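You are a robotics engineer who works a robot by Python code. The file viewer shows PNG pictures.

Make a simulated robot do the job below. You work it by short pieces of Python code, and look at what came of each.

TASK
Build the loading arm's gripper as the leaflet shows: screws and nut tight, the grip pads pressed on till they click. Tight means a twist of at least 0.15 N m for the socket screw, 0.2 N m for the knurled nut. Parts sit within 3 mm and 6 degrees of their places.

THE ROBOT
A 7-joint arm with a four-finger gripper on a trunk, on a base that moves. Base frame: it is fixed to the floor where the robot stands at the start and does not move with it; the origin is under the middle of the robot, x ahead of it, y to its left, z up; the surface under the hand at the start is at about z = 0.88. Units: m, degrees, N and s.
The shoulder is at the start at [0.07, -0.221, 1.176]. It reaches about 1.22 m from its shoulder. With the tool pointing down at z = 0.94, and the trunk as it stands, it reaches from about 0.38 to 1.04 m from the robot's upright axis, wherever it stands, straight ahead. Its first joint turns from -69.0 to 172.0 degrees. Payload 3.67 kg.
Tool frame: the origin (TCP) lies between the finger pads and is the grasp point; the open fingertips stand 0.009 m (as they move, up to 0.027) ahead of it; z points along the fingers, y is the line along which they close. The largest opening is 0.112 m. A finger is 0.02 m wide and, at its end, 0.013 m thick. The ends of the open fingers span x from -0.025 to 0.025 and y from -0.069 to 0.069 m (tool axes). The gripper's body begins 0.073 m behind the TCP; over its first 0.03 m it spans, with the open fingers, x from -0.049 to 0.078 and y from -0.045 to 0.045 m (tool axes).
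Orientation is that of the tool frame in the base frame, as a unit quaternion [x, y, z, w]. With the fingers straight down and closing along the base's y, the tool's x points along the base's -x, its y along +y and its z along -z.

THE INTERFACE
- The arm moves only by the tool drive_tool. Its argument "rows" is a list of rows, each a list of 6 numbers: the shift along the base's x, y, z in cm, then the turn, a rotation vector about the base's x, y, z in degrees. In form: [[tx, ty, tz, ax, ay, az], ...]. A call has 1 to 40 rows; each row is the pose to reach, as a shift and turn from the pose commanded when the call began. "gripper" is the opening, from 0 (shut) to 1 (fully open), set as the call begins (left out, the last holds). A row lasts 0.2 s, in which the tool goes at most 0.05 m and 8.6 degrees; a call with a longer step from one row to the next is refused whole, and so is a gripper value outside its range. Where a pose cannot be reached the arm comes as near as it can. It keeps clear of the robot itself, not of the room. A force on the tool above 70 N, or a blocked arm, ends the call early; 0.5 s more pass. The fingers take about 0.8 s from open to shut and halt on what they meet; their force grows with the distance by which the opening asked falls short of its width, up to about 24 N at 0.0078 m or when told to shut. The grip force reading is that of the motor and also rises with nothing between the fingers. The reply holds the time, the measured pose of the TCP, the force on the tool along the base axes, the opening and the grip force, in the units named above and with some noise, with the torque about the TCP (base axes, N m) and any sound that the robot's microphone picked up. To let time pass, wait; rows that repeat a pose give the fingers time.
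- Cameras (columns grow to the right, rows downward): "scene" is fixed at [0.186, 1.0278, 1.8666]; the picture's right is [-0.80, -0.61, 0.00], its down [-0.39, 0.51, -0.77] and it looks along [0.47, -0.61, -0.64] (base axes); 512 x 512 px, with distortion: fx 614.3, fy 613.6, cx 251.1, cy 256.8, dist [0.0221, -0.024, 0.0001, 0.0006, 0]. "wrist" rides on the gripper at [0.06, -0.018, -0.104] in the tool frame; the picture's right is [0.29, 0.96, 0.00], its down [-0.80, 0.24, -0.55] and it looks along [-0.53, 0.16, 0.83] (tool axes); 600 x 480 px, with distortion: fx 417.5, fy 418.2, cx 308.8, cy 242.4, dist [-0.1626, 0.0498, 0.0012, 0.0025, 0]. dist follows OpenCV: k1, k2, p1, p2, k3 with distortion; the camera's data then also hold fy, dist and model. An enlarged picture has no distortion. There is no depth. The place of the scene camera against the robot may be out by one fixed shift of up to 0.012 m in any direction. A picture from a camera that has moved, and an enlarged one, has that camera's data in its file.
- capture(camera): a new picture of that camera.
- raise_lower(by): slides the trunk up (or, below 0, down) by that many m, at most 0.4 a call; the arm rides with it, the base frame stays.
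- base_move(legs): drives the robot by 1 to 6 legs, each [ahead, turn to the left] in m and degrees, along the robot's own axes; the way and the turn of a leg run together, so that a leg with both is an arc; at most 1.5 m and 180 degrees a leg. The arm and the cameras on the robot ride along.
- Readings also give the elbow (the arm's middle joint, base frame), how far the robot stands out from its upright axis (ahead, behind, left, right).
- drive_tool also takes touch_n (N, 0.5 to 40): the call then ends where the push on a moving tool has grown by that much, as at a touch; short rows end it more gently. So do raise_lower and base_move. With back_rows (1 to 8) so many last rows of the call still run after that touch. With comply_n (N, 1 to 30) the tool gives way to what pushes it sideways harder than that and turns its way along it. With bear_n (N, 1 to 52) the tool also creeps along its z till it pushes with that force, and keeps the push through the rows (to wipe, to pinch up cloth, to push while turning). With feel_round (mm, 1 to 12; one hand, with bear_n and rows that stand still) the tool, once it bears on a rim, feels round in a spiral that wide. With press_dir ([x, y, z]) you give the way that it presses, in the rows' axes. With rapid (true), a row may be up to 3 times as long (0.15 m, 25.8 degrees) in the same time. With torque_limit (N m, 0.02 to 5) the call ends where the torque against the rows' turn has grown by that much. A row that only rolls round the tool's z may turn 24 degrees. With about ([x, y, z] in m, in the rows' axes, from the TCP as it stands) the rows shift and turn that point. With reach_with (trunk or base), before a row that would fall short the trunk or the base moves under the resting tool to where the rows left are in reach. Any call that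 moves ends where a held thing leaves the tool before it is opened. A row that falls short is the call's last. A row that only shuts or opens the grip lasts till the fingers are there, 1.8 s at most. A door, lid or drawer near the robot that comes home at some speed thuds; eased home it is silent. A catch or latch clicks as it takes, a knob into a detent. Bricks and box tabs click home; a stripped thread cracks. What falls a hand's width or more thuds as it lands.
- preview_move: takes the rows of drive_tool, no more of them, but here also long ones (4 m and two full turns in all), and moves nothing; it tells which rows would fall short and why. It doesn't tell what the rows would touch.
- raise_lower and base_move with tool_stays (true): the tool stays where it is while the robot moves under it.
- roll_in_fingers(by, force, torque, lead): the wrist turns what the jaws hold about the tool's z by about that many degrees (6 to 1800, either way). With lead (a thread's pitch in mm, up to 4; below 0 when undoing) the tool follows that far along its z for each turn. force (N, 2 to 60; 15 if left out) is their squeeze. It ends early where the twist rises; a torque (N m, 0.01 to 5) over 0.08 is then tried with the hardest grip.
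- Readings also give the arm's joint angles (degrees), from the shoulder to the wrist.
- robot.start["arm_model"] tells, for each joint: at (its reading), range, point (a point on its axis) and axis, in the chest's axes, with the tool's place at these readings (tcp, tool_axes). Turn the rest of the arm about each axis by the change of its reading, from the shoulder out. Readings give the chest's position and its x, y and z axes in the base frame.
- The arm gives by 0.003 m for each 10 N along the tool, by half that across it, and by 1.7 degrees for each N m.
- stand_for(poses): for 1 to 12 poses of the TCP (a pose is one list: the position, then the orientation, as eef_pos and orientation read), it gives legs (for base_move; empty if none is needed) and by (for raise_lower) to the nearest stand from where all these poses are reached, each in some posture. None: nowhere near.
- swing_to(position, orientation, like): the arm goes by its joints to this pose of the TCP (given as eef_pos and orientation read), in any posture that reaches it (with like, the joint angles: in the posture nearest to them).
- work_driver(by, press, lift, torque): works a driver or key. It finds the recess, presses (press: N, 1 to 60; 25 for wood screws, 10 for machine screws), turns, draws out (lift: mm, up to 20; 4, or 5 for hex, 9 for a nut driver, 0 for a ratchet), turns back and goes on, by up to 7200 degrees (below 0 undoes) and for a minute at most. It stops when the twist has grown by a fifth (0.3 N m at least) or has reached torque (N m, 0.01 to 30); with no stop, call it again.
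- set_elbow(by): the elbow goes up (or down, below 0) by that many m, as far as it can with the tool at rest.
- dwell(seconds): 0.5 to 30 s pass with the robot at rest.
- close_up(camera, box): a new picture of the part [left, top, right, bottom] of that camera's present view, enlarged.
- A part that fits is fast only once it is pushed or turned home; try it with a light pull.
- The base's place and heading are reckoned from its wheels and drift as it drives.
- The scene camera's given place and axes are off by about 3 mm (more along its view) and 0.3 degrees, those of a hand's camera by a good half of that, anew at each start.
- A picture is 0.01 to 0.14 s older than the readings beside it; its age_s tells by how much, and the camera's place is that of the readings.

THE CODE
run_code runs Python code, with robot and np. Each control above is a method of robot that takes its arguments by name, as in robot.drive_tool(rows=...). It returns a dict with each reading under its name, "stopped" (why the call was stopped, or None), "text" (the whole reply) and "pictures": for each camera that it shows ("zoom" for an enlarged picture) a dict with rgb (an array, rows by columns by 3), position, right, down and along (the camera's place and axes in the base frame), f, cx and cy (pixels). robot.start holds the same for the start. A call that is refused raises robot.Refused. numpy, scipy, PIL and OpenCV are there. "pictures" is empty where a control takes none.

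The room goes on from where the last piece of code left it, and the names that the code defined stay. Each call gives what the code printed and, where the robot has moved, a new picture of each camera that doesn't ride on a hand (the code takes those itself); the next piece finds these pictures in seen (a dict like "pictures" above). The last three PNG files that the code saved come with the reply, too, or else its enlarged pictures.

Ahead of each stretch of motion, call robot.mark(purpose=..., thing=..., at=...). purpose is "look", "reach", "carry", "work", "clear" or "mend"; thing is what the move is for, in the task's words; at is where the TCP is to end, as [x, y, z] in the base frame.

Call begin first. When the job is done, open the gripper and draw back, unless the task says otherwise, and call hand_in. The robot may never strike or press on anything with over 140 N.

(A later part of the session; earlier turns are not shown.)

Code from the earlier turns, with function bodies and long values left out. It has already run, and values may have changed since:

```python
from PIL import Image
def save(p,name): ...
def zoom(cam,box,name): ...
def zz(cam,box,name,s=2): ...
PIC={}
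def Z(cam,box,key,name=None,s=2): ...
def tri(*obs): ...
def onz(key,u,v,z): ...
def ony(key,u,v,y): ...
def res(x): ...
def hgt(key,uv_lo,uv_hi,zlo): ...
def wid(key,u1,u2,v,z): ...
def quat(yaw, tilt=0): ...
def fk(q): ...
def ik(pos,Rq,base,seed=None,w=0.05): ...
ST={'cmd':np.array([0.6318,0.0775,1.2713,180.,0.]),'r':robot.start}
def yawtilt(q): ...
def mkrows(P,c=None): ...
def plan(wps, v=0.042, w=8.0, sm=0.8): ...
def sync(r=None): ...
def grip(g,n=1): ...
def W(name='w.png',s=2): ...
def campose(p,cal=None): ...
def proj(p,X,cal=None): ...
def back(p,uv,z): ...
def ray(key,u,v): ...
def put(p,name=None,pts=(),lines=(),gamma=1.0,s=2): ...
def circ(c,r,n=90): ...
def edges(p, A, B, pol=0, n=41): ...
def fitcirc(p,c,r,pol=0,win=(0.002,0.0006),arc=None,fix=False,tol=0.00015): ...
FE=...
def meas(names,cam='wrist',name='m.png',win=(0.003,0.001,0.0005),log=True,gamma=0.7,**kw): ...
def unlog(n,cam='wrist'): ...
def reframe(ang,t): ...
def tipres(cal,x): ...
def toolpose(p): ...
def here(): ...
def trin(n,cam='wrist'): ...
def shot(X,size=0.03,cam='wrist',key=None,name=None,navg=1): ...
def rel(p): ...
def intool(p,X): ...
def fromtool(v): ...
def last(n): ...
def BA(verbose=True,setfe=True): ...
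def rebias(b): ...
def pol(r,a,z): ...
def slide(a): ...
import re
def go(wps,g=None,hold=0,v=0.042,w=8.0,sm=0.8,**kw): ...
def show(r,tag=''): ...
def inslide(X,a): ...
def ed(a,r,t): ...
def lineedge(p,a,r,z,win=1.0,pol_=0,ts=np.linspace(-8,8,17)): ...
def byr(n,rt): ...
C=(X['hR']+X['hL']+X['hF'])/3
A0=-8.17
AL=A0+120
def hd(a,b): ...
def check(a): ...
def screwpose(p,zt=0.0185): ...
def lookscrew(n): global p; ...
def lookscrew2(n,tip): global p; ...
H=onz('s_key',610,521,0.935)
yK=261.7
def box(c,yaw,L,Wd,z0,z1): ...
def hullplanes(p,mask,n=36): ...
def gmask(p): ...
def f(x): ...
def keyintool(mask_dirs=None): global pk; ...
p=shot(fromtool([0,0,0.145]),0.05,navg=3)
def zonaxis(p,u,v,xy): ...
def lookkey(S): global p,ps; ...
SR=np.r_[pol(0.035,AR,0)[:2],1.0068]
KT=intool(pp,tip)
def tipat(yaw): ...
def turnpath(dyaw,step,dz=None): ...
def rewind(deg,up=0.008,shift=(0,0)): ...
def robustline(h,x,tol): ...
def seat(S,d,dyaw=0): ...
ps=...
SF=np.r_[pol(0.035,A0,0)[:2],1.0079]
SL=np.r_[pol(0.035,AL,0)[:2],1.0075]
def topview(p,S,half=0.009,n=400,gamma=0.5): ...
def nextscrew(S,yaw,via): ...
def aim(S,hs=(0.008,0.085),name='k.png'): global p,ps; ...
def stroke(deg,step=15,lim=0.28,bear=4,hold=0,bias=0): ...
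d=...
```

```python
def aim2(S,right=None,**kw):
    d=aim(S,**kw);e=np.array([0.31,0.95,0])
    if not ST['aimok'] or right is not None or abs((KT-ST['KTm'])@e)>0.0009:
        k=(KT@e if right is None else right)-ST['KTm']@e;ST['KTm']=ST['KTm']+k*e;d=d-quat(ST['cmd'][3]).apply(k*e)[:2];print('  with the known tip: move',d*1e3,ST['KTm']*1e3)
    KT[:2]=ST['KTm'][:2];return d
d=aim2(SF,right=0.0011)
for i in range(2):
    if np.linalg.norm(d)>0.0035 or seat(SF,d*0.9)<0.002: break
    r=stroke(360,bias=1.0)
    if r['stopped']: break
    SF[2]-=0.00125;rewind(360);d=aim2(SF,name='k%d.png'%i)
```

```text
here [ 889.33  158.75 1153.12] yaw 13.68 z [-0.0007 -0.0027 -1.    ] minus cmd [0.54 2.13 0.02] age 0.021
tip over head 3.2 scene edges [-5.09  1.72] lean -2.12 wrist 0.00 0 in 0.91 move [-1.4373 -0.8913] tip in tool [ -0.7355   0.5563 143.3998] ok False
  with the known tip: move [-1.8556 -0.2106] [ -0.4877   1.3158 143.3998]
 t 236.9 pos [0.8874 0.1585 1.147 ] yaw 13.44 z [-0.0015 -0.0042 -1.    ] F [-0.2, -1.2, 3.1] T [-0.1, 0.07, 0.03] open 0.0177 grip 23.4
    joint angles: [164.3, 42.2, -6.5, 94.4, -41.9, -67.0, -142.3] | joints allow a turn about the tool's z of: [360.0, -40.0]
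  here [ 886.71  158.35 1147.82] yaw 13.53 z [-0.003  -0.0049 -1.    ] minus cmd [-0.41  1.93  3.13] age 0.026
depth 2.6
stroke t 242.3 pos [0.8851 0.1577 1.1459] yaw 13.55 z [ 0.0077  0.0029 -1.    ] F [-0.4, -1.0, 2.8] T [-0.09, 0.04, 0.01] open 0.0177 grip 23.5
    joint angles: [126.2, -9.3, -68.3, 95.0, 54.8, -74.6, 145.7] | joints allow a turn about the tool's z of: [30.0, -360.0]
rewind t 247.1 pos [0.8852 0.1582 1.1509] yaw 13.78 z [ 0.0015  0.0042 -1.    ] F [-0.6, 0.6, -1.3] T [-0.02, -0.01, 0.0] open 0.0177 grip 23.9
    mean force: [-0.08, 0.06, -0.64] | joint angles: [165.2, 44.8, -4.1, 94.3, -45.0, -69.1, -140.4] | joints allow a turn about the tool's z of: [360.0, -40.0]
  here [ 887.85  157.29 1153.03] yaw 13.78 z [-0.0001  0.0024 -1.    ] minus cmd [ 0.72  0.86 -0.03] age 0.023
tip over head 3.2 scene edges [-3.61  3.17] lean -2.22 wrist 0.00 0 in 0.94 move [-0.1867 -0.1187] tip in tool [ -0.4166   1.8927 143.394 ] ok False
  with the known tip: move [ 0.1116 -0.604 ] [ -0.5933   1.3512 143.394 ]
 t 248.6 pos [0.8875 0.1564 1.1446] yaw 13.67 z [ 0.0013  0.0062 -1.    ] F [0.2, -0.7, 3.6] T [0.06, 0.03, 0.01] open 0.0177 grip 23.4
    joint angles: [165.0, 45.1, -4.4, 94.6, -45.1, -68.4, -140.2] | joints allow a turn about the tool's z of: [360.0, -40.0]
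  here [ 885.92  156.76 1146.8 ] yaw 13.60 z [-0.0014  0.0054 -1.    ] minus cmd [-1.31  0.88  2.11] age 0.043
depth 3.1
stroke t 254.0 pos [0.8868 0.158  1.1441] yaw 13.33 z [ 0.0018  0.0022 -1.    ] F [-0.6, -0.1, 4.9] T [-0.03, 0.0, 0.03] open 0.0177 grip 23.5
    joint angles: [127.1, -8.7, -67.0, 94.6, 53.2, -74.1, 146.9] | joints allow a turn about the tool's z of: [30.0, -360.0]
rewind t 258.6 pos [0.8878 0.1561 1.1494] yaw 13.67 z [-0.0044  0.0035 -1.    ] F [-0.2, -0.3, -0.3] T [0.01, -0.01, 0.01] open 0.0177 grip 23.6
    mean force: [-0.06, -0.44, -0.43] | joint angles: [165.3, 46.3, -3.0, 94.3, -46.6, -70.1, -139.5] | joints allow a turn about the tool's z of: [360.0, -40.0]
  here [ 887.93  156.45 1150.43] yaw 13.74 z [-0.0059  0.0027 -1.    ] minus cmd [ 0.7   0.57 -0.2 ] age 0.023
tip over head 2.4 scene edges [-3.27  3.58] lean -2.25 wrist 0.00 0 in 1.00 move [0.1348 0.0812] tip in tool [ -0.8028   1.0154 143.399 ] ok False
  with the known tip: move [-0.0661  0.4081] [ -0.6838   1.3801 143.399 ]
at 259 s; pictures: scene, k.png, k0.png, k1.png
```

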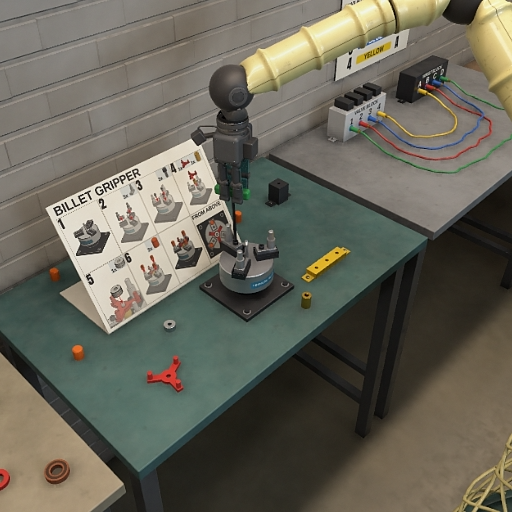

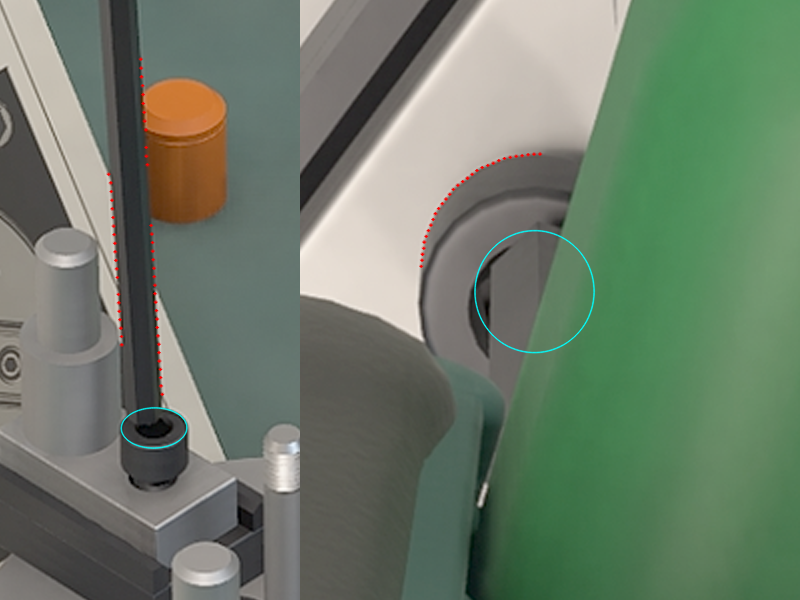

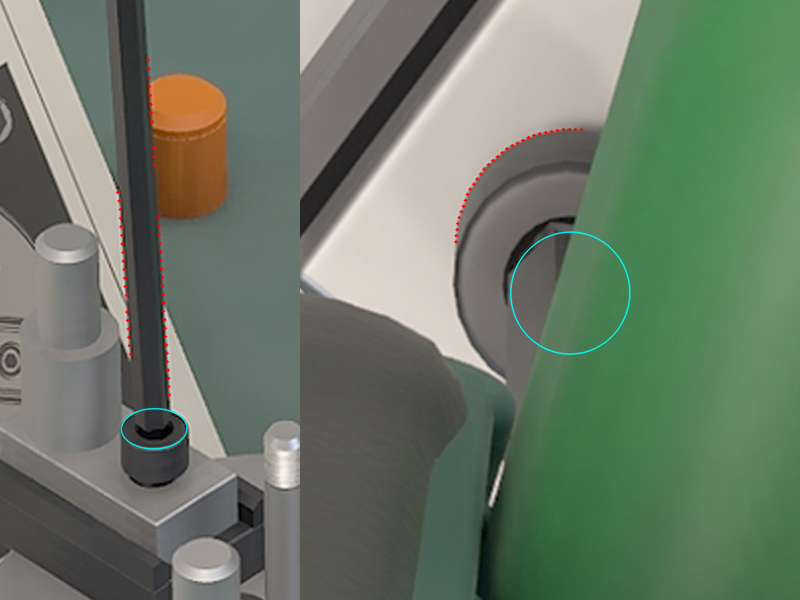

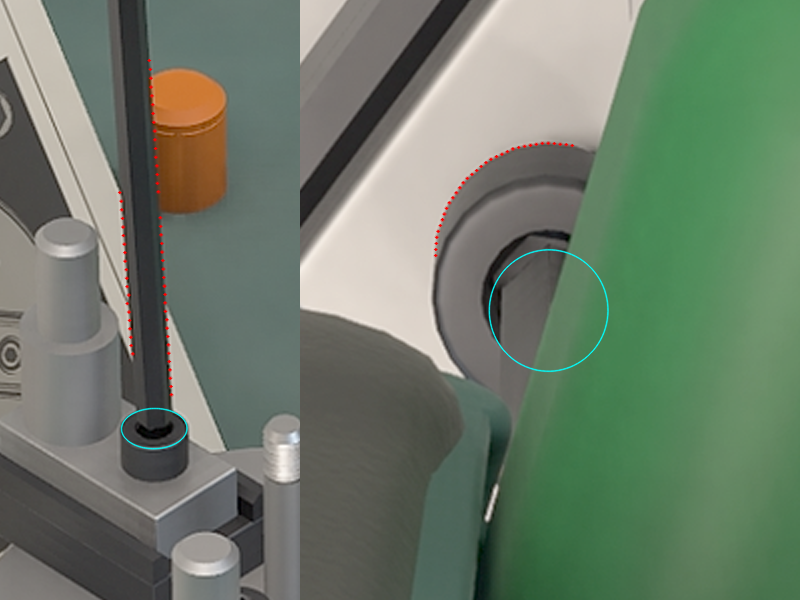

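```python
if seat(SF,d*0.9)>0.002:
    r=stroke(240,bias=1.0)
    if not r['stopped']:
        SF[2]-=0.00125*240/360;rewind(240);d=aim2(SF)
        if np.linalg.norm(d)<0.0035 and seat(SF,d*0.9)>0.002:
            r=stroke(300,step=8,lim=0.28,bear=6)
            here();ps=shot(SF+[0,0,0.015],0.05,cam='scene',navg=2);put(ps,'b.png',gamma=0.6,lines=[circ(np.r_[SF[:2],1.0026],0.0062)],s=1)
```

```text
t 259.9 pos [0.8874 0.1573 1.1442] yaw 13.55 z [ 0.0015  0.0042 -1.    ] F [-0.1, -0.6, 4.1] T [-0.08, -0.05, 0.0] open 0.0177 grip 23.6
    joint angles: [165.0, 46.3, -3.1, 94.7, -46.8, -69.3, -139.0] | joints allow a turn about the tool's z of: [360.0, -40.0]
  here [ 886.92  157.   1144.2 ] yaw 13.66 z [-0.0007  0.0045 -1.    ] minus cmd [-0.25  0.76  1.14] age 0.027
depth 3.3
stroke t 263.8 pos [0.8848 0.1566 1.142 ] yaw 133.33 z [ 0.  0. -1.] F [2.5, 0.7, 0.5] T [0.05, -0.2, 0.0] open 0.0177 grip 24.3
    joint angles: [144.0, 2.5, -45.7, 94.9, 27.2, -59.8, 44.8] | joints allow a turn about the tool's z of: [150.0, -280.0]
rewind t 267.6 pos [0.886  0.1574 1.1483] yaw 13.55 z [ 0.002   0.0002 -1.    ] F [-0.5, -0.8, -0.8] T [0.0, 0.0, -0.03] open 0.0177 grip 23.4
    mean force: [0.14, 0.37, -0.7] | joint angles: [165.3, 45.8, -3.3, 94.6, -46.4, -69.5, -139.3] | joints allow a turn about the tool's z of: [360.0, -40.0]
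  here [ 887.88  157.03 1149.52] yaw 13.63 z [ 0.002   0.0024 -1.    ] minus cmd [ 0.72  0.78 -0.33] age 0.033
tip over head 2.2 scene edges [-3.87  2.98] lean -2.07 wrist 0.00 0 in 1.00 move [-0.378  -0.2413] tip in tool [  0.0376   1.5776 143.3976] ok False
  with the known tip: move [-0.1628 -0.5915] [ -0.0899   1.1869 143.3976]
 t 268.9 pos [0.8866 0.1571 1.1427] yaw 13.55 z [ 0.004   0.0005 -1.    ] F [-0.3, 0.0, 1.3] T [0.01, -0.03, 0.03] open 0.0177 grip 23.7
    joint angles: [165.0, 46.0, -3.5, 94.9, -46.6, -68.9, -139.2] | joints allow a turn about the tool's z of: [360.0, -40.0]
  here [ 887.56  156.54 1143.17] yaw 13.64 z [ 0.0008  0.0026 -1.    ] minus cmd [0.54 0.83 0.72] age 0.02
depth 3.8
stroke t 273.6 pos [0.8886 0.1541 1.1432] yaw 224.41 z [-0.0027  0.0119 -0.9999] F [-1.2, 0.0, 1.3] T [0.03, 0.03, 0.02] open 0.0177 grip 24.2
    joint angles: [155.3, 17.6, -29.3, 94.8, -1.7, -55.2, -24.1] | joints allow a turn about the tool's z of: [240.0, -190.0] | stopped in row 21: the torque grew by the amount asked; the commanded pose is now the measured one
  here [ 887.48  153.65 1142.79] yaw 224.47 z [-0.0028  0.0138 -0.9999] minus cmd [-0.5   0.02 -0.02] age 0.037
at 274 s; pictures: scene, k.png, b.png
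```

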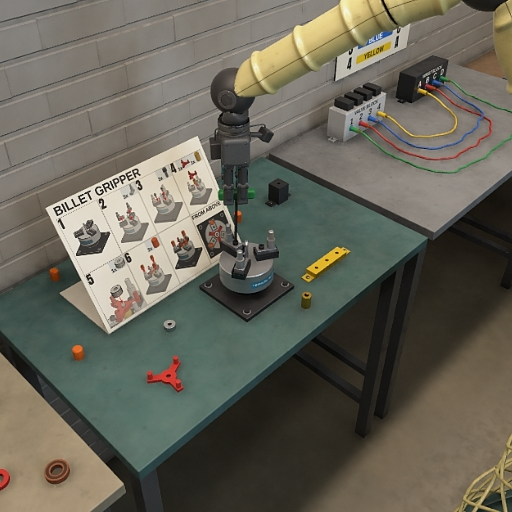

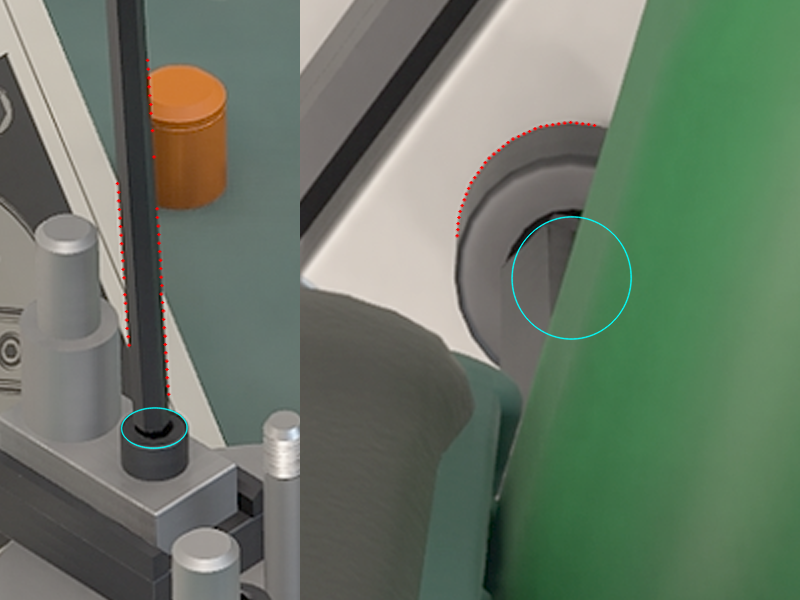

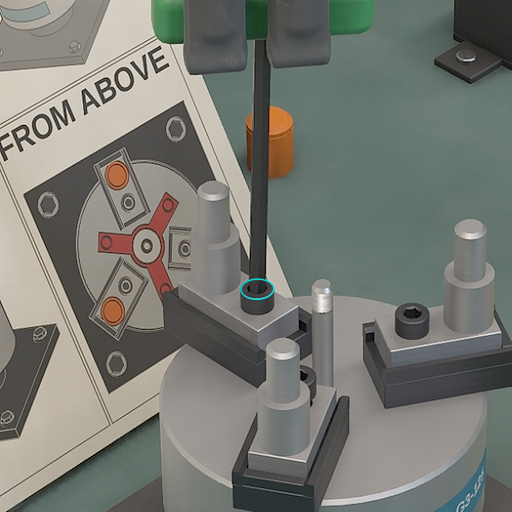

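```python
def nip(deg,lim=0.45):
    n=int(np.ceil(deg/1.5));rows=[[0,0,0,0,0,-deg*(k+1)/n] for k in range(n)];r=show(robot.drive_tool(rows=rows+[rows[-1]],torque_limit=lim),'nip')
    if r['stopped']: y=yawtilt(r['orientation'])[0];ST['cmd'][3]+=(y-ST['cmd'][3]+180)%360-180
    else: ST['cmd'][3]-=deg
    return r
r=nip(3)
```

```text
nip t 274.5 pos [0.888  0.1545 1.1423] yaw 221.33 z [ 0.0054  0.0084 -1.    ] F [-1.0, 0.9, -1.4] T [0.03, 0.08, 0.0] open 0.0177 grip 23.0
    joint angles: [155.0, 16.7, -30.0, 95.0, -0.6, -54.9, -21.7] | joints allow a turn about the tool's z of: [240.0, -190.0]
at 274 s; pictures: scene
```

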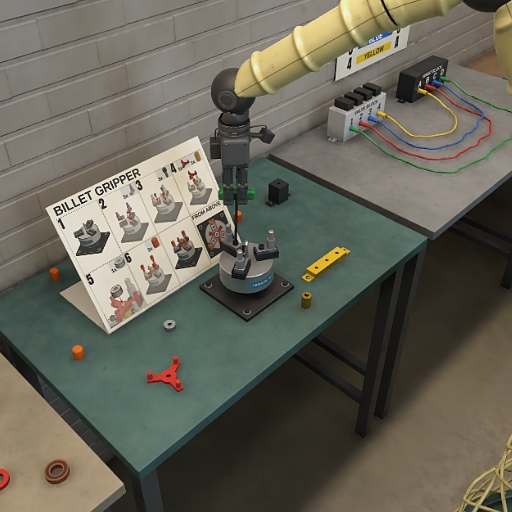

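```python
r=stroke(30,step=3,lim=0.28,bear=5,hold=1)
```

```text
stroke t 275.5 pos [0.8878 0.1552 1.1415] yaw 219.52 z [-0.0053  0.0087 -0.9999] F [-1.1, -0.1, 1.0] T [0.07, 0.05, -0.01] open 0.0177 grip 23.8
    joint angles: [154.7, 16.7, -30.2, 94.6, 0.0, -55.5, -20.4] | joints allow a turn about the tool's z of: [240.0, -190.0] | stopped in row 3: the torque grew by the amount asked; the commanded pose is now the measured one
at 276 s; pictures: scene
```

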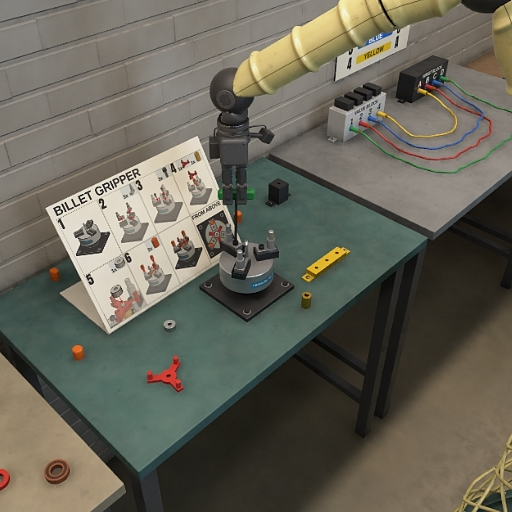

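```python
r=nip(2.5,lim=0.6)
while r['wrist_torque'][2]<0.2 and not r['stopped'] and ST['cmd'][3]>210: r=nip(1.5,lim=0.5)
```

```text
nip t 276.4 pos [0.8881 0.1559 1.1417] yaw 217.67 z [ 0.0006 -0.0019 -1.    ] F [0.4, 2.8, 2.2] T [-0.08, 0.1, 0.36] open 0.0177 grip 24.1
    joint angles: [154.2, 15.9, -30.6, 94.7, 0.6, -55.3, -18.8] | joints allow a turn about the tool's z of: [240.0, -200.0]
at 276 s; pictures: scene
```

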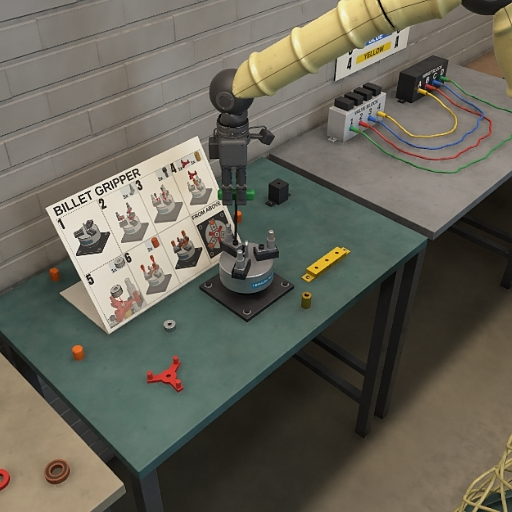

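```python
robot.mark(purpose='carry',thing='hex key to the left socket screw',at=[0.839,0.195,1.156])
nextscrew(SL,379.7,via=ed(A0+60,5,0));d=aim2(SL,hs=(0.022,0.1))
```

```text
next t 279.9 pos [0.8392 0.197  1.1564] yaw 19.45 z [-0.002  -0.0003 -1.    ] F [0.7, 0.1, -0.7] T [-0.05, 0.0, 0.0] open 0.0177 grip 24.0
    mean force: [0.2, 0.14, -0.65] | joint angles: [164.8, 44.0, 0.5, 98.7, -45.9, -69.1, -139.5] | joints allow a turn about the tool's z of: [360.0, -40.0]
  here [ 840.04  196.38 1156.69] yaw 19.36 z [-0.0047  0.0014 -1.    ] minus cmd [1.26 1.42 1.29] age 0.019
tip over head 5.6 scene edges [-5.75  1.08] lean -1.81 wrist -1.28 2 in 0.94 move [-1.0478 -2.4863] tip in tool [  0.6601   0.9627 143.3961] ok False
  with the known tip: move [-1.0358 -2.5017] [  0.654    0.9442 143.3961]
at 280 s; pictures: scene, k.png
```

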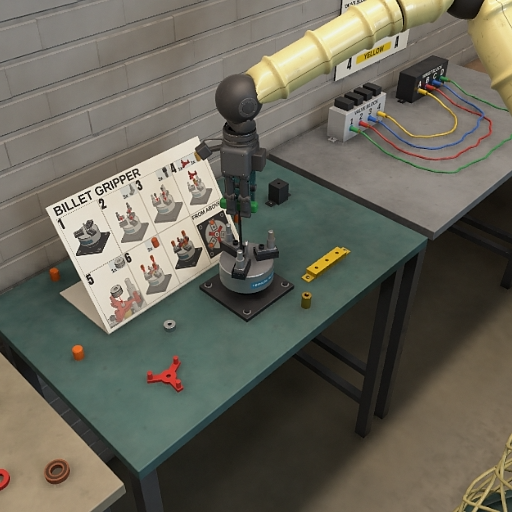

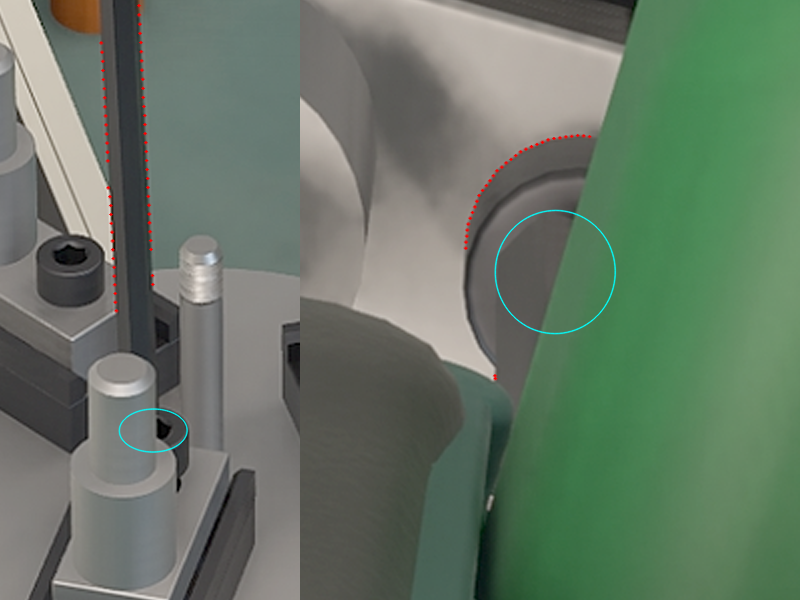

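```python
robot.mark(purpose='work',thing='left socket screw, tightened with the hex key',at=[0.839,0.195,1.143])
for i in range(3):
    if np.linalg.norm(d)>0.0035 or seat(SL,d*0.9)<0.002: break
    r=stroke(360,bias=0.7)
    if r['stopped']: break
    SL[2]-=0.00125;rewind(360+2*(i==0));d=aim2(SL,hs=(0.022,0.1))
```

```text
t 282.0 pos [0.8381 0.1949 1.1472] yaw 19.92 z [ 0.0023 -0.0016 -1.    ] F [0.8, 2.2, 0.3] T [0.09, -0.06, -0.01] open 0.0177 grip 24.0
    joint angles: [164.8, 44.2, 0.0, 99.6, -46.6, -68.1, -139.4] | joints allow a turn about the tool's z of: [360.0, -40.0]
  here [ 836.92  194.82 1147.62] yaw 19.87 z [ 0.0016 -0.0026 -1.    ] minus cmd [-0.92  2.1   3.07] age 0.042
depth 3.5
stroke t 287.4 pos [0.8384 0.1948 1.1444] yaw 19.70 z [-0.0009 -0.0063 -1.    ] F [-0.2, 0.4, 0.2] T [0.17, -0.04, 0.01] open 0.0177 grip 23.4
    joint angles: [129.7, -14.3, -63.8, 99.5, 52.5, -72.6, 143.4] | joints allow a turn about the tool's z of: [40.0, -360.0]
rewind t 292.0 pos [0.839  0.1938 1.1509] yaw 21.68 z [-0.0036 -0.0027 -1.    ] F [-0.5, 0.7, 0.0] T [-0.02, 0.0, 0.01] open 0.0177 grip 24.1
    mean force: [0.25, 0.1, -0.14] | joint angles: [165.0, 45.6, 1.5, 99.2, -47.9, -70.0, -140.4] | joints allow a turn about the tool's z of: [360.0, -40.0]
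  here [ 837.39  193.51 1151.99] yaw 21.61 z [-0.0051 -0.0036 -1.    ] minus cmd [-0.43  0.82 -0.35] age 0.022
tip over head 1.8 scene edges [-2.16  4.57] lean -1.89 wrist 0.89 8 in 0.94 move [0.3948 1.4792] tip in tool [  0.7713   0.9847 143.3974] ok True
 t 293.5 pos [0.8399 0.1963 1.1515] yaw 21.45 z [-0.0036 -0.0027 -1.    ] F [0.3, -0.4, 0.4] T [0.01, 0.0, 0.03] open 0.0177 grip 23.7
    joint angles: [164.4, 45.4, 1.8, 98.9, -47.7, -69.9, -140.2] | joints allow a turn about the tool's z of: [360.0, -40.0] | stopped in row 5: the force on the tool changed by as much as was asked; the commanded pose now lies on the row's line, as far along as the tool got
  here [ 839.47  197.53 1151.64] yaw 21.62 z [-0.0063 -0.0033 -1.    ] minus cmd [1.3  3.52 0.17] age 0.016
depth -1.9
at 294 s; pictures: scene, k.png
```

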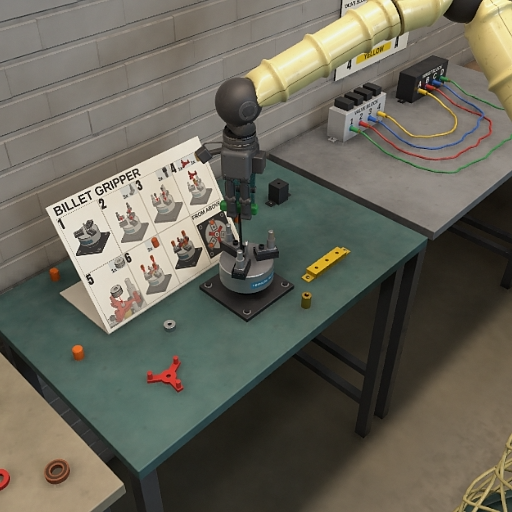

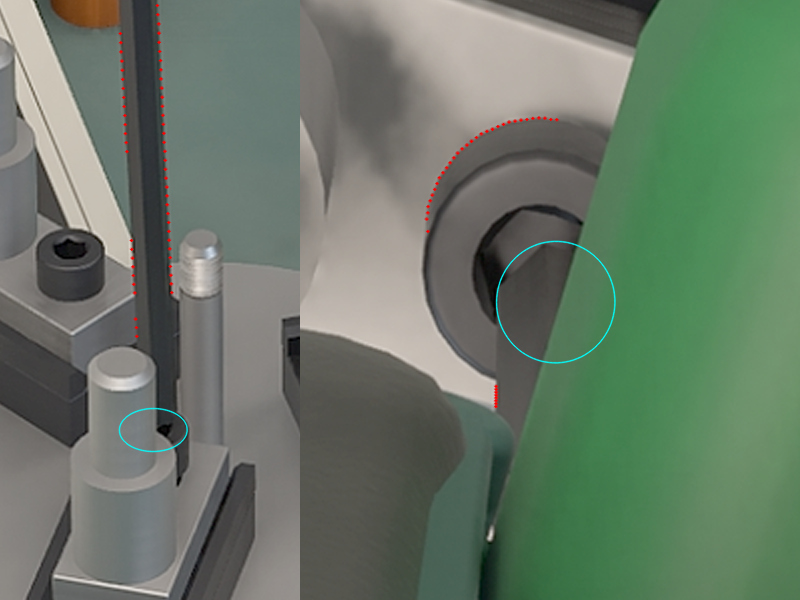

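```python
ST['cmd'][:2]+=[0.0005,0.0015]
d=aim2(SL,hs=(0.022,0.1),name='k0.png')
for i in range(2):
    if np.linalg.norm(d)>0.0035 or seat(SL,d*0.85)<0.002: break
    r=stroke(360,bias=0.5)
    if r['stopped']: break
    SL[2]-=0.00125;rewind(360,up=0.009);d=aim2(SL,hs=(0.022,0.1))
```

```text
here [ 839.47  197.53 1151.64] yaw 21.62 z [-0.0063 -0.0033 -1.    ] minus cmd [0.8  2.02 0.17] age 0.016
tip over head 1.9 scene edges [-5.27  1.5 ] lean -1.95 wrist 0.00 0 in 0.91 move [-1.4298 -1.2402] tip in tool [  0.8238   1.9164 143.3975] ok False
  with the known tip: move [-0.8535 -1.9326] [  0.5444   1.06   143.3975]
 t 294.9 pos [0.838  0.1953 1.1463] yaw 21.56 z [ 0.0004 -0.002  -1.    ] F [0.7, 0.0, 3.1] T [0.15, -0.04, 0.03] open 0.0177 grip 23.6
    joint angles: [164.7, 45.7, 1.3, 99.6, -48.2, -69.1, -140.0] | joints allow a turn about the tool's z of: [360.0, -40.0]
  here [ 837.03  193.89 1146.29] yaw 21.51 z [-0.0012 -0.0008 -1.    ] minus cmd [-0.92  0.03  1.94] age 0.037
depth 3.4
stroke t 300.6 pos [0.8368 0.195  1.1444] yaw 21.43 z [ 0.0004 -0.002  -1.    ] F [0.2, 0.5, -0.1] T [0.06, -0.03, 0.01] open 0.0177 grip 24.1
    joint angles: [130.5, -13.9, -62.8, 99.6, 51.7, -71.7, 142.1] | joints allow a turn about the tool's z of: [40.0, -360.0]
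rewind t 305.2 pos [0.8365 0.1938 1.1512] yaw 21.68 z [ 0.0004 -0.002  -1.    ] F [-0.5, 0.4, -0.7] T [-0.03, 0.01, -0.03] open 0.0177 grip 23.9
    mean force: [-0.29, -0.37, -0.02] | joint angles: [165.0, 46.4, 2.2, 99.5, -48.9, -70.4, -139.6] | joints allow a turn about the tool's z of: [360.0, -40.0]
  here [ 837.99  193.49 1152.13] yaw 21.84 z [-0.0018 -0.001  -1.    ] minus cmd [ 0.04 -0.37 -1.3 ] age 0.027
tip over head 3.3 scene edges [-2.43  4.41] lean -1.75 wrist -0.12 11 in 1.00 move [0.8264 0.5517] tip in tool [  0.7491   0.9687 143.3985] ok True
 t 306.6 pos [0.8403 0.1949 1.1437] yaw 21.56 z [-0.0051 -0.0051 -1.    ] F [-0.3, -1.0, 1.0] T [-0.12, 0.14, 0.03] open 0.0177 grip 24.0
    joint angles: [164.3, 46.4, 2.2, 99.4, -48.9, -69.8, -139.6] | joints allow a turn about the tool's z of: [360.0, -40.0]
  here [ 838.68  194.3  1144.4 ] yaw 21.55 z [-0.0048 -0.0042 -1.    ] minus cmd [ 0.03 -0.03 -0.56] age 0.032
depth 4.3
stroke t 312.1 pos [0.8384 0.1952 1.142 ] yaw 21.43 z [-0.0032 -0.0047 -1.    ] F [-1.6, -0.6, 3.1] T [-0.1, 0.14, 0.01] open 0.0177 grip 23.6
    joint angles: [130.7, -13.5, -62.2, 99.5, 51.3, -71.4, 142.3] | joints allow a turn about the tool's z of: [40.0, -360.0]
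rewind t 316.8 pos [0.8392 0.1947 1.1509] yaw 21.68 z [-0.0016 -0.0023 -1.    ] F [1.0, 0.2, 0.2] T [0.04, 0.02, -0.01] open 0.0177 grip 23.8
    mean force: [0.03, -0.31, -0.42] | joint angles: [164.6, 46.5, 2.6, 99.1, -49.0, -70.6, -139.6] | joints allow a turn about the tool's z of: [360.0, -40.0]
  here [ 839.42  195.4  1150.95] yaw 21.72 z [-0.0036 -0.0018 -1.    ] minus cmd [0.77 1.07 0.88] age 0.028
tip over head 3.8 scene edges [-4.15  2.58] lean -1.95 wrist 0.00 0 in 0.91 move [-0.6006 -0.5071] tip in tool [  0.4183   0.8543 143.3983] ok False
  with the known tip: move [-0.7357 -0.3449] [  0.4838   1.055  143.3983]
at 317 s; pictures: scene, k0.png, k.png
```

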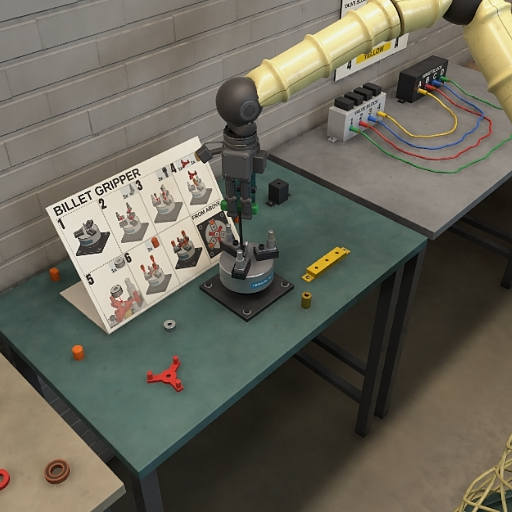

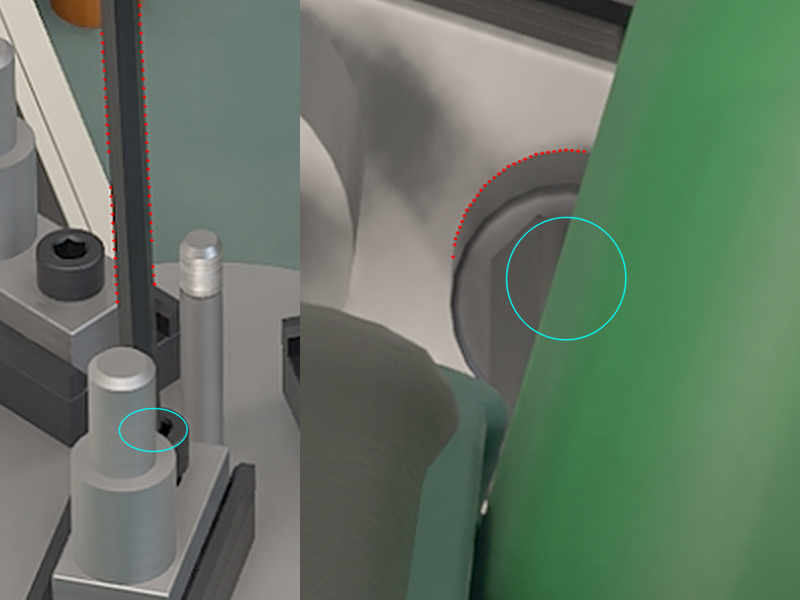

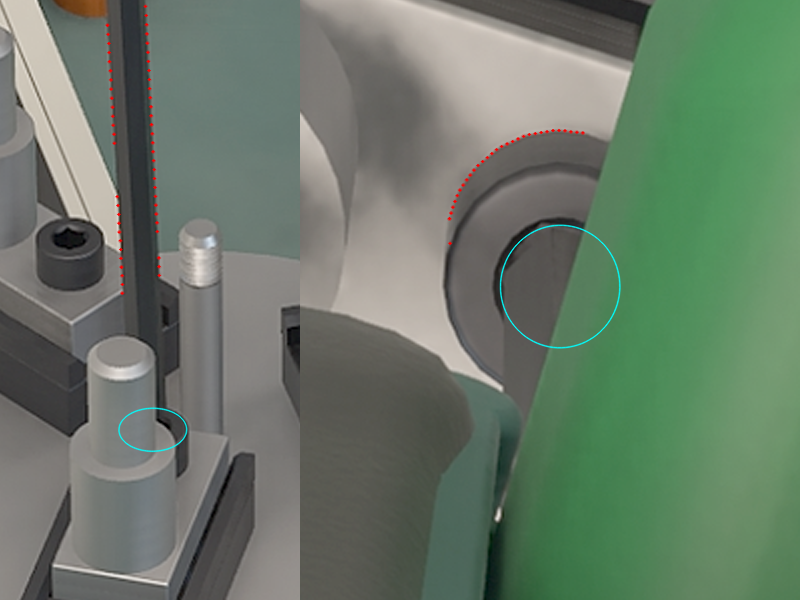

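```python
if seat(SL,d*0.8)>0.002:
    r=stroke(350,step=9,lim=0.25,bear=6)
    if r['stopped']:
        r=nip(5,lim=0.5)
        n=0
        while r['wrist_torque'][2]<0.22 and not r['stopped'] and n<5: r=nip(1.5,lim=0.5);n+=1
    here();ps=shot(SL+[0,0,0.015],0.05,cam='scene',navg=2);put(ps,'b.png',gamma=0.6,lines=[circ(np.r_[SL[:2],1.0026],0.0062)],s=1)
```

```text
t 318.5 pos [0.8387 0.1936 1.1432] yaw 21.56 z [ 0.  0. -1.] F [-0.4, 1.7, 3.5] T [0.08, 0.06, -0.03] open 0.0177 grip 23.7
    joint angles: [164.5, 47.3, 2.7, 99.7, -49.9, -70.1, -138.8] | joints allow a turn about the tool's z of: [360.0, -40.0]
  here [ 838.44  193.33 1143.37] yaw 21.53 z [-0.0012 -0.0003 -1.    ] minus cmd [ 0.37 -0.73  2.27] age 0.033
depth 3.9
stroke t 326.9 pos [0.8371 0.194  1.1405] yaw 31.94 z [ 0.0019  0.0006 -1.    ] F [-0.3, -0.8, 2.8] T [-0.04, 0.01, 0.02] open 0.0177 grip 24.2
    joint angles: [132.6, -12.5, -59.9, 99.8, 49.4, -69.3, 133.1] | joints allow a turn about the tool's z of: [50.0, -360.0]
  here [ 838.1   193.23 1142.55] yaw 31.89 z [ 0.0003  0.0007 -1.    ] minus cmd [ 0.16 -0.67  2.89] age 0.041
at 327 s; pictures: scene, b.png
```

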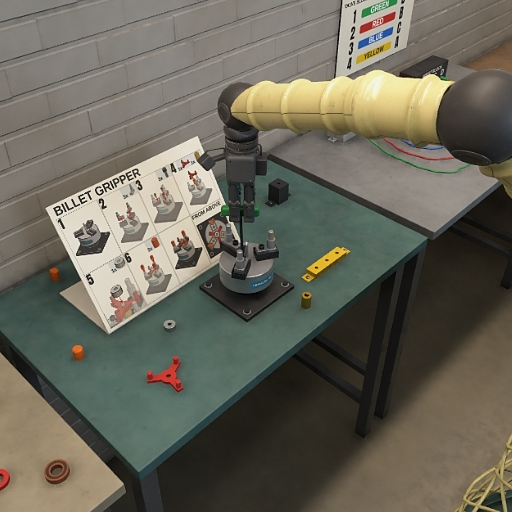

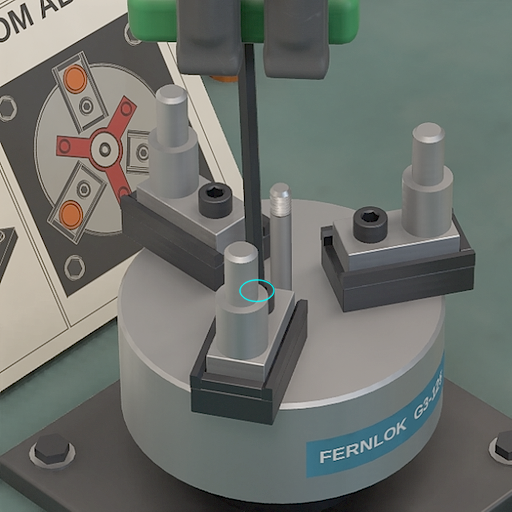

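```python
r=stroke(42,step=6,lim=0.25,bear=6)
if r['stopped']:
    r=nip(4,lim=0.5);n=0
    while r['wrist_torque'][2]<0.22 and not r['stopped'] and n<5: r=nip(1.5,lim=0.5);n+=1
ps=shot(SL+[0,0,0.015],0.05,cam='scene',navg=3);im=put(ps,None,gamma=0.6,lines=[circ(np.r_[S_[:2],1.0026],0.0063) for S_ in (SL,SF,SR)],s=4);Image.fromarray(im[650:1400,700:1650]).save('b.png')
```

```text
stroke t 328.5 pos [0.8376 0.1942 1.1404] yaw 8.15 z [-0.002  -0.0001 -1.    ] F [-1.1, -0.2, 0.9] T [-0.02, 0.06, 0.03] open 0.0177 grip 23.7
    joint angles: [129.8, -14.0, -63.4, 99.7, 52.6, -72.2, 154.7] | joints allow a turn about the tool's z of: [20.0, -360.0] | stopped in row 6: the torque grew by the amount asked; the commanded pose is now the measured one
nip t 329.7 pos [0.8374 0.1943 1.1409] yaw 4.47 z [ 0.  0. -1.] F [-0.3, 0.4, 1.4] T [-0.01, 0.07, 0.06] open 0.0177 grip 23.2
    joint angles: [129.4, -14.3, -64.0, 99.8, 53.1, -72.5, 158.0] | joints allow a turn about the tool's z of: [20.0, -360.0]
nip t 330.1 pos [0.8375 0.1943 1.1409] yaw 3.55 z [ 0.0001 -0.002  -1.    ] F [-1.2, -0.9, 0.4] T [-0.04, 0.0, 0.29] open 0.0177 grip 23.6
    joint angles: [129.3, -14.2, -64.1, 99.7, 53.3, -72.7, 158.9] | joints allow a turn about the tool's z of: [20.0, -360.0]
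at 330 s; pictures: scene, b.png
```

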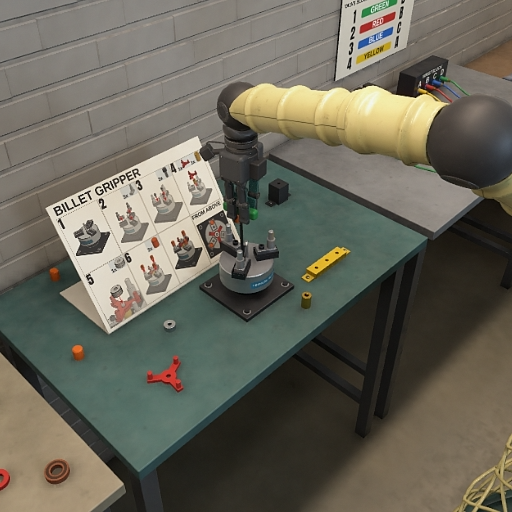

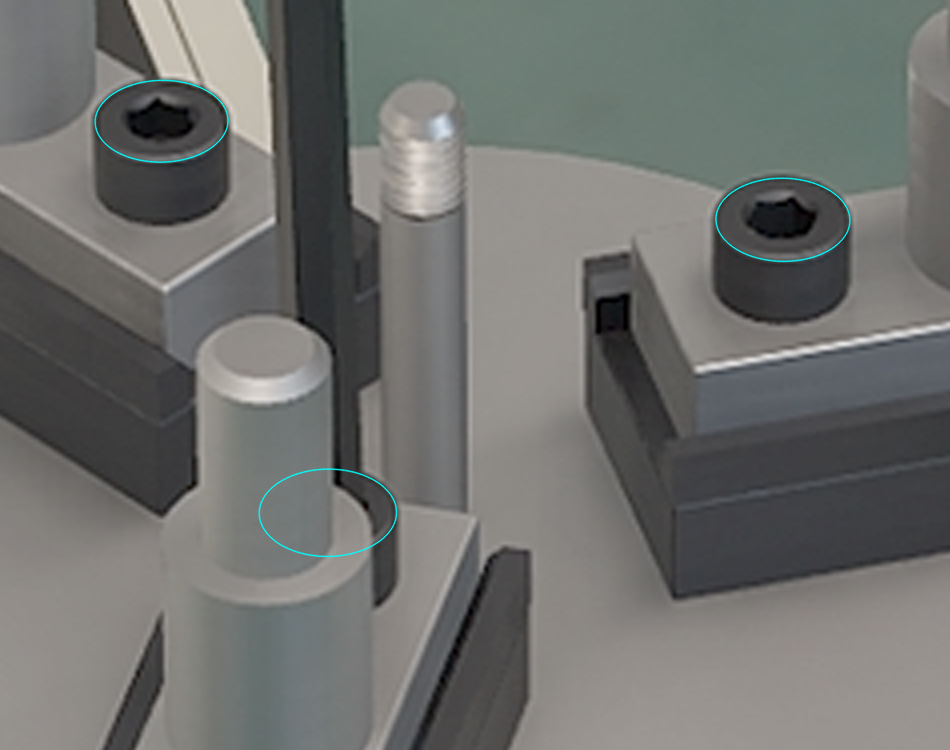

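```python
c=ST['cmd'].copy();tl=1.4;P=np.r_[H[:2],0.944]-quat(yK,tl).apply(KT)
robot.mark(purpose='carry',thing='hex key back into its holder',at=[P[0],P[1],1.028])
go([[c[0],c[1],c[2]+0.002,c[3]+3,0,0.003],[c[0],c[1],c[2]+0.016,c[3]+3,0,0.008],[c[0]+0.002,c[1]-0.004,1.205,c[3]+30,0],[0.90,0.0,1.205,140,0.7],[P[0],P[1],1.13,yK,tl],[*P,yK,tl,0.018]],sm=0.6,w=8.4,hold=3)
t,R=here();Hh=np.r_[H[:2],0.935]
ps=shot(Hh+[0,0,0.02],0.05,cam='scene',navg=3);im=put(ps,None,gamma=0.5,lines=[np.array([Hh,Hh+[0,0,0.06]]),circ(Hh,0.0045)]);A=im[250:850,312:712]
p=shot(fromtool([0,0,0.145]),0.05,navg=3);t,R=toolpose(p);tp=t+R@KT;B=put(p,None,gamma=0.5,lines=[circ(tp,0.0033),circ(np.r_[tp[:2],0.935],0.0045)])[200:800,300:900]
Image.fromarray(np.hstack([A,B])).save('k.png')
```

```text
t 339.2 pos [ 1.006  -0.1907  1.0858] yaw 261.81 z [-0.0031 -0.0239 -0.9997] F [-0.4, 0.6, -0.6] T [-0.03, -0.02, 0.01] open 0.0177 grip 24.4
    mean force: [0.06, 0.22, -0.6] | joint angles: [156.8, 34.9, -53.8, 82.1, -1.3, -56.6, -89.0] | joints allow a turn about the tool's z of: [300.0, -100.0]
 t 340.0 pos [ 1.0045 -0.19    1.0885] yaw 261.81 z [-0.0005 -0.0269 -0.9996] F [-0.9, 0.0, -0.4] T [0.0, 0.01, 0.0] open 0.0177 grip 24.4
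    mean force: [-0.1, -0.11, -0.44] | joint angles: [157.0, 34.4, -53.9, 82.6, -1.3, -56.4, -88.8] | joints allow a turn about the tool's z of: [300.0, -100.0]
  here [1004.42 -189.33 1088.58] yaw 261.85 z [ 0.0003 -0.0249 -0.9997] minus cmd [ 0.87 -1.24  1.24] age 0.03
at 340 s; pictures: scene, k.png
```

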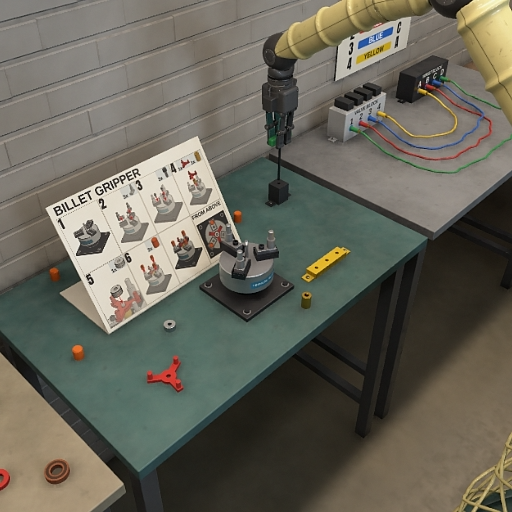

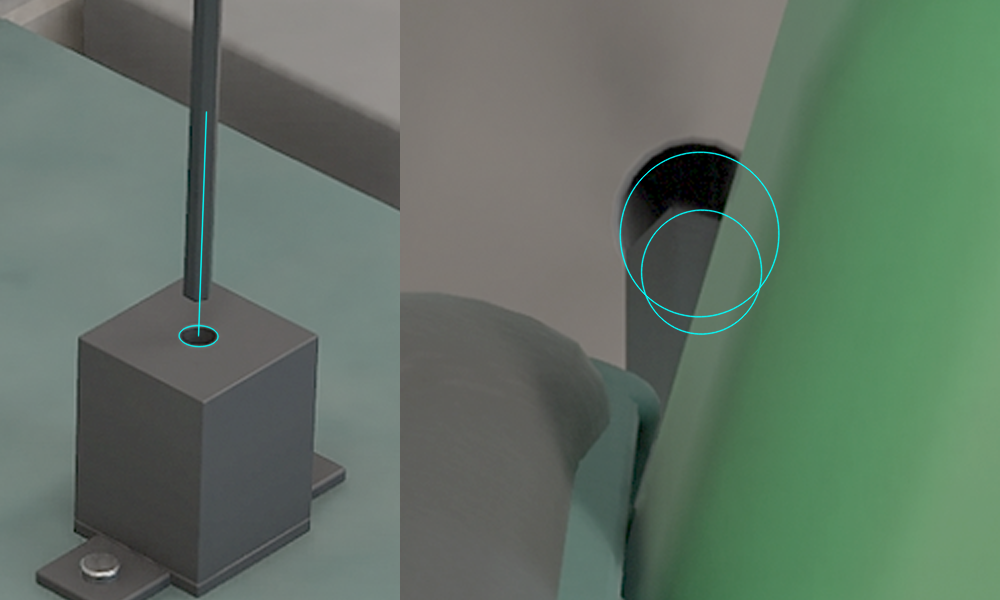

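```python
P=ST['cmd'][:2]+[-0.0004,-0.0003]
r=go([[*P,1.082,yK,tl,0.004],[*P,1.0255,yK,tl,0.005]],sm=0.3,touch_n=6)
here();put(shot(Hh+[0,0,0.03],0.05,cam='scene'),'a.png',gamma=0.6,s=1)
print(FE['sleeve'],FE['nut'])
a=zonaxis(PIC['s_body'],473,385,C);print('stud base',a)
```

```text
t 343.3 pos [ 1.0024 -0.1896  1.0257] yaw 261.81 z [-0.0005 -0.0269 -0.9996] F [0.3, 0.3, -0.2] T [-0.02, -0.01, 0.02] open 0.0177 grip 24.0
    joint angles: [154.2, 37.9, -52.0, 83.6, -1.7, -51.5, -88.5] | joints allow a turn about the tool's z of: [300.0, -100.0]
  here [1003.73 -189.82 1027.04] yaw 261.88 z [-0.0003 -0.0258 -0.9997] minus cmd [ 0.57 -1.43  1.54] age 0.04
[array([0.7081, 0.1281, 0.9133]), 0.0107, -1] [array([0.9108, 0.3659, 0.894 ]), 0.013, -1]
stud base [0.8519 0.1612 0.9711]
at 343 s; pictures: scene, a.png
```

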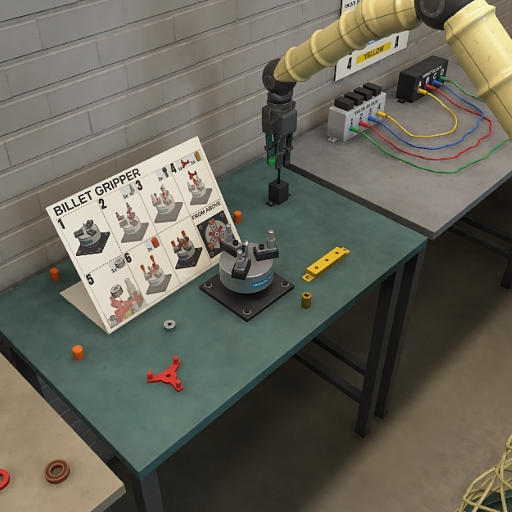

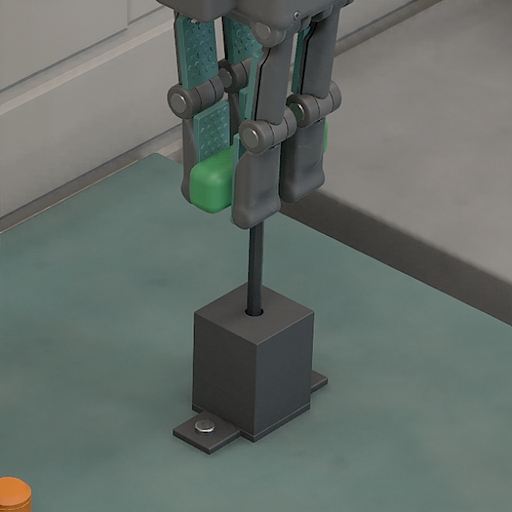

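```python
robot.mark(purpose='clear',thing='hex key',at=[1.003,-0.189,1.075])
grip(0.038)
ST['cmd'][:3]+=[0,-0.0003,0.0008]
c=ST['cmd'].copy();S=FE['sleeve'][0];yS=AL+180;T=S[:2]-ed(yS,16.5,0);FE['sleeve'][1]=0.0106
robot.mark(purpose='reach',thing='brass sleeve',at=[T[0],T[1],0.932])
go([[c[0],c[1],1.078,c[3],tl,0.025],[T[0]+0.03,T[1]-0.045,1.04,yS,0],[*T,0.98,yS,0],[*T,0.932,yS,0,0.02]],hold=3)
here();meas(['sleeve'],name='b.png',win=(0.004,0.001,0.0005));Xs,l=byr('sleeve',0.0106);print(intool(l['p'],Xs)*1e3,intool(l['p'],last('sleeve')[0])*1e3);unlog('sleeve')
put(shot(Hh+[0,0,0.03],0.05,cam='scene'),'a.png',gamma=0.6,s=1);
```

```text
grip t 344.9 pos [ 1.0023 -0.1896  1.0275] yaw 261.89 z [-0.0046 -0.0252 -0.9997] F [-0.3, 0.7, -0.1] T [0.04, 0.02, -0.01] open 0.0379 grip 0.1
    mean force: [-0.02, -0.02, 0.29] | joint angles: [154.4, 37.3, -52.1, 84.2, -1.7, -51.4, -88.3] | joints allow a turn about the tool's z of: [300.0, -100.0]
 t 350.2 pos [0.7005 0.1458 0.9324] yaw 291.76 z [ 0.0017 -0.0011 -1.    ] F [0.6, -0.5, 0.5] T [0.0, -0.01, -0.03] open 0.0379 grip 0.1
    mean force: [-0.03, 0.07, -0.19] | joint angles: [149.9, 15.6, -24.1, 124.8, -1.2, -21.6, -85.9] | joints allow a turn about the tool's z of: [270.0, -140.0]
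  here [700.72 144.94 933.78] yaw 291.82 z [-0.0008  0.001  -1.    ] minus cmd [-1.27  1.5   1.78] age 0.044
sleeve [709.68 127.02 913.32] d [ 1.55 -1.11] r 10.54 in 1.00
[17.8536 -0.9291 19.4063] [18.1004 -1.0352 18.6817]
at 350 s; pictures: scene, b.png, a.png
```

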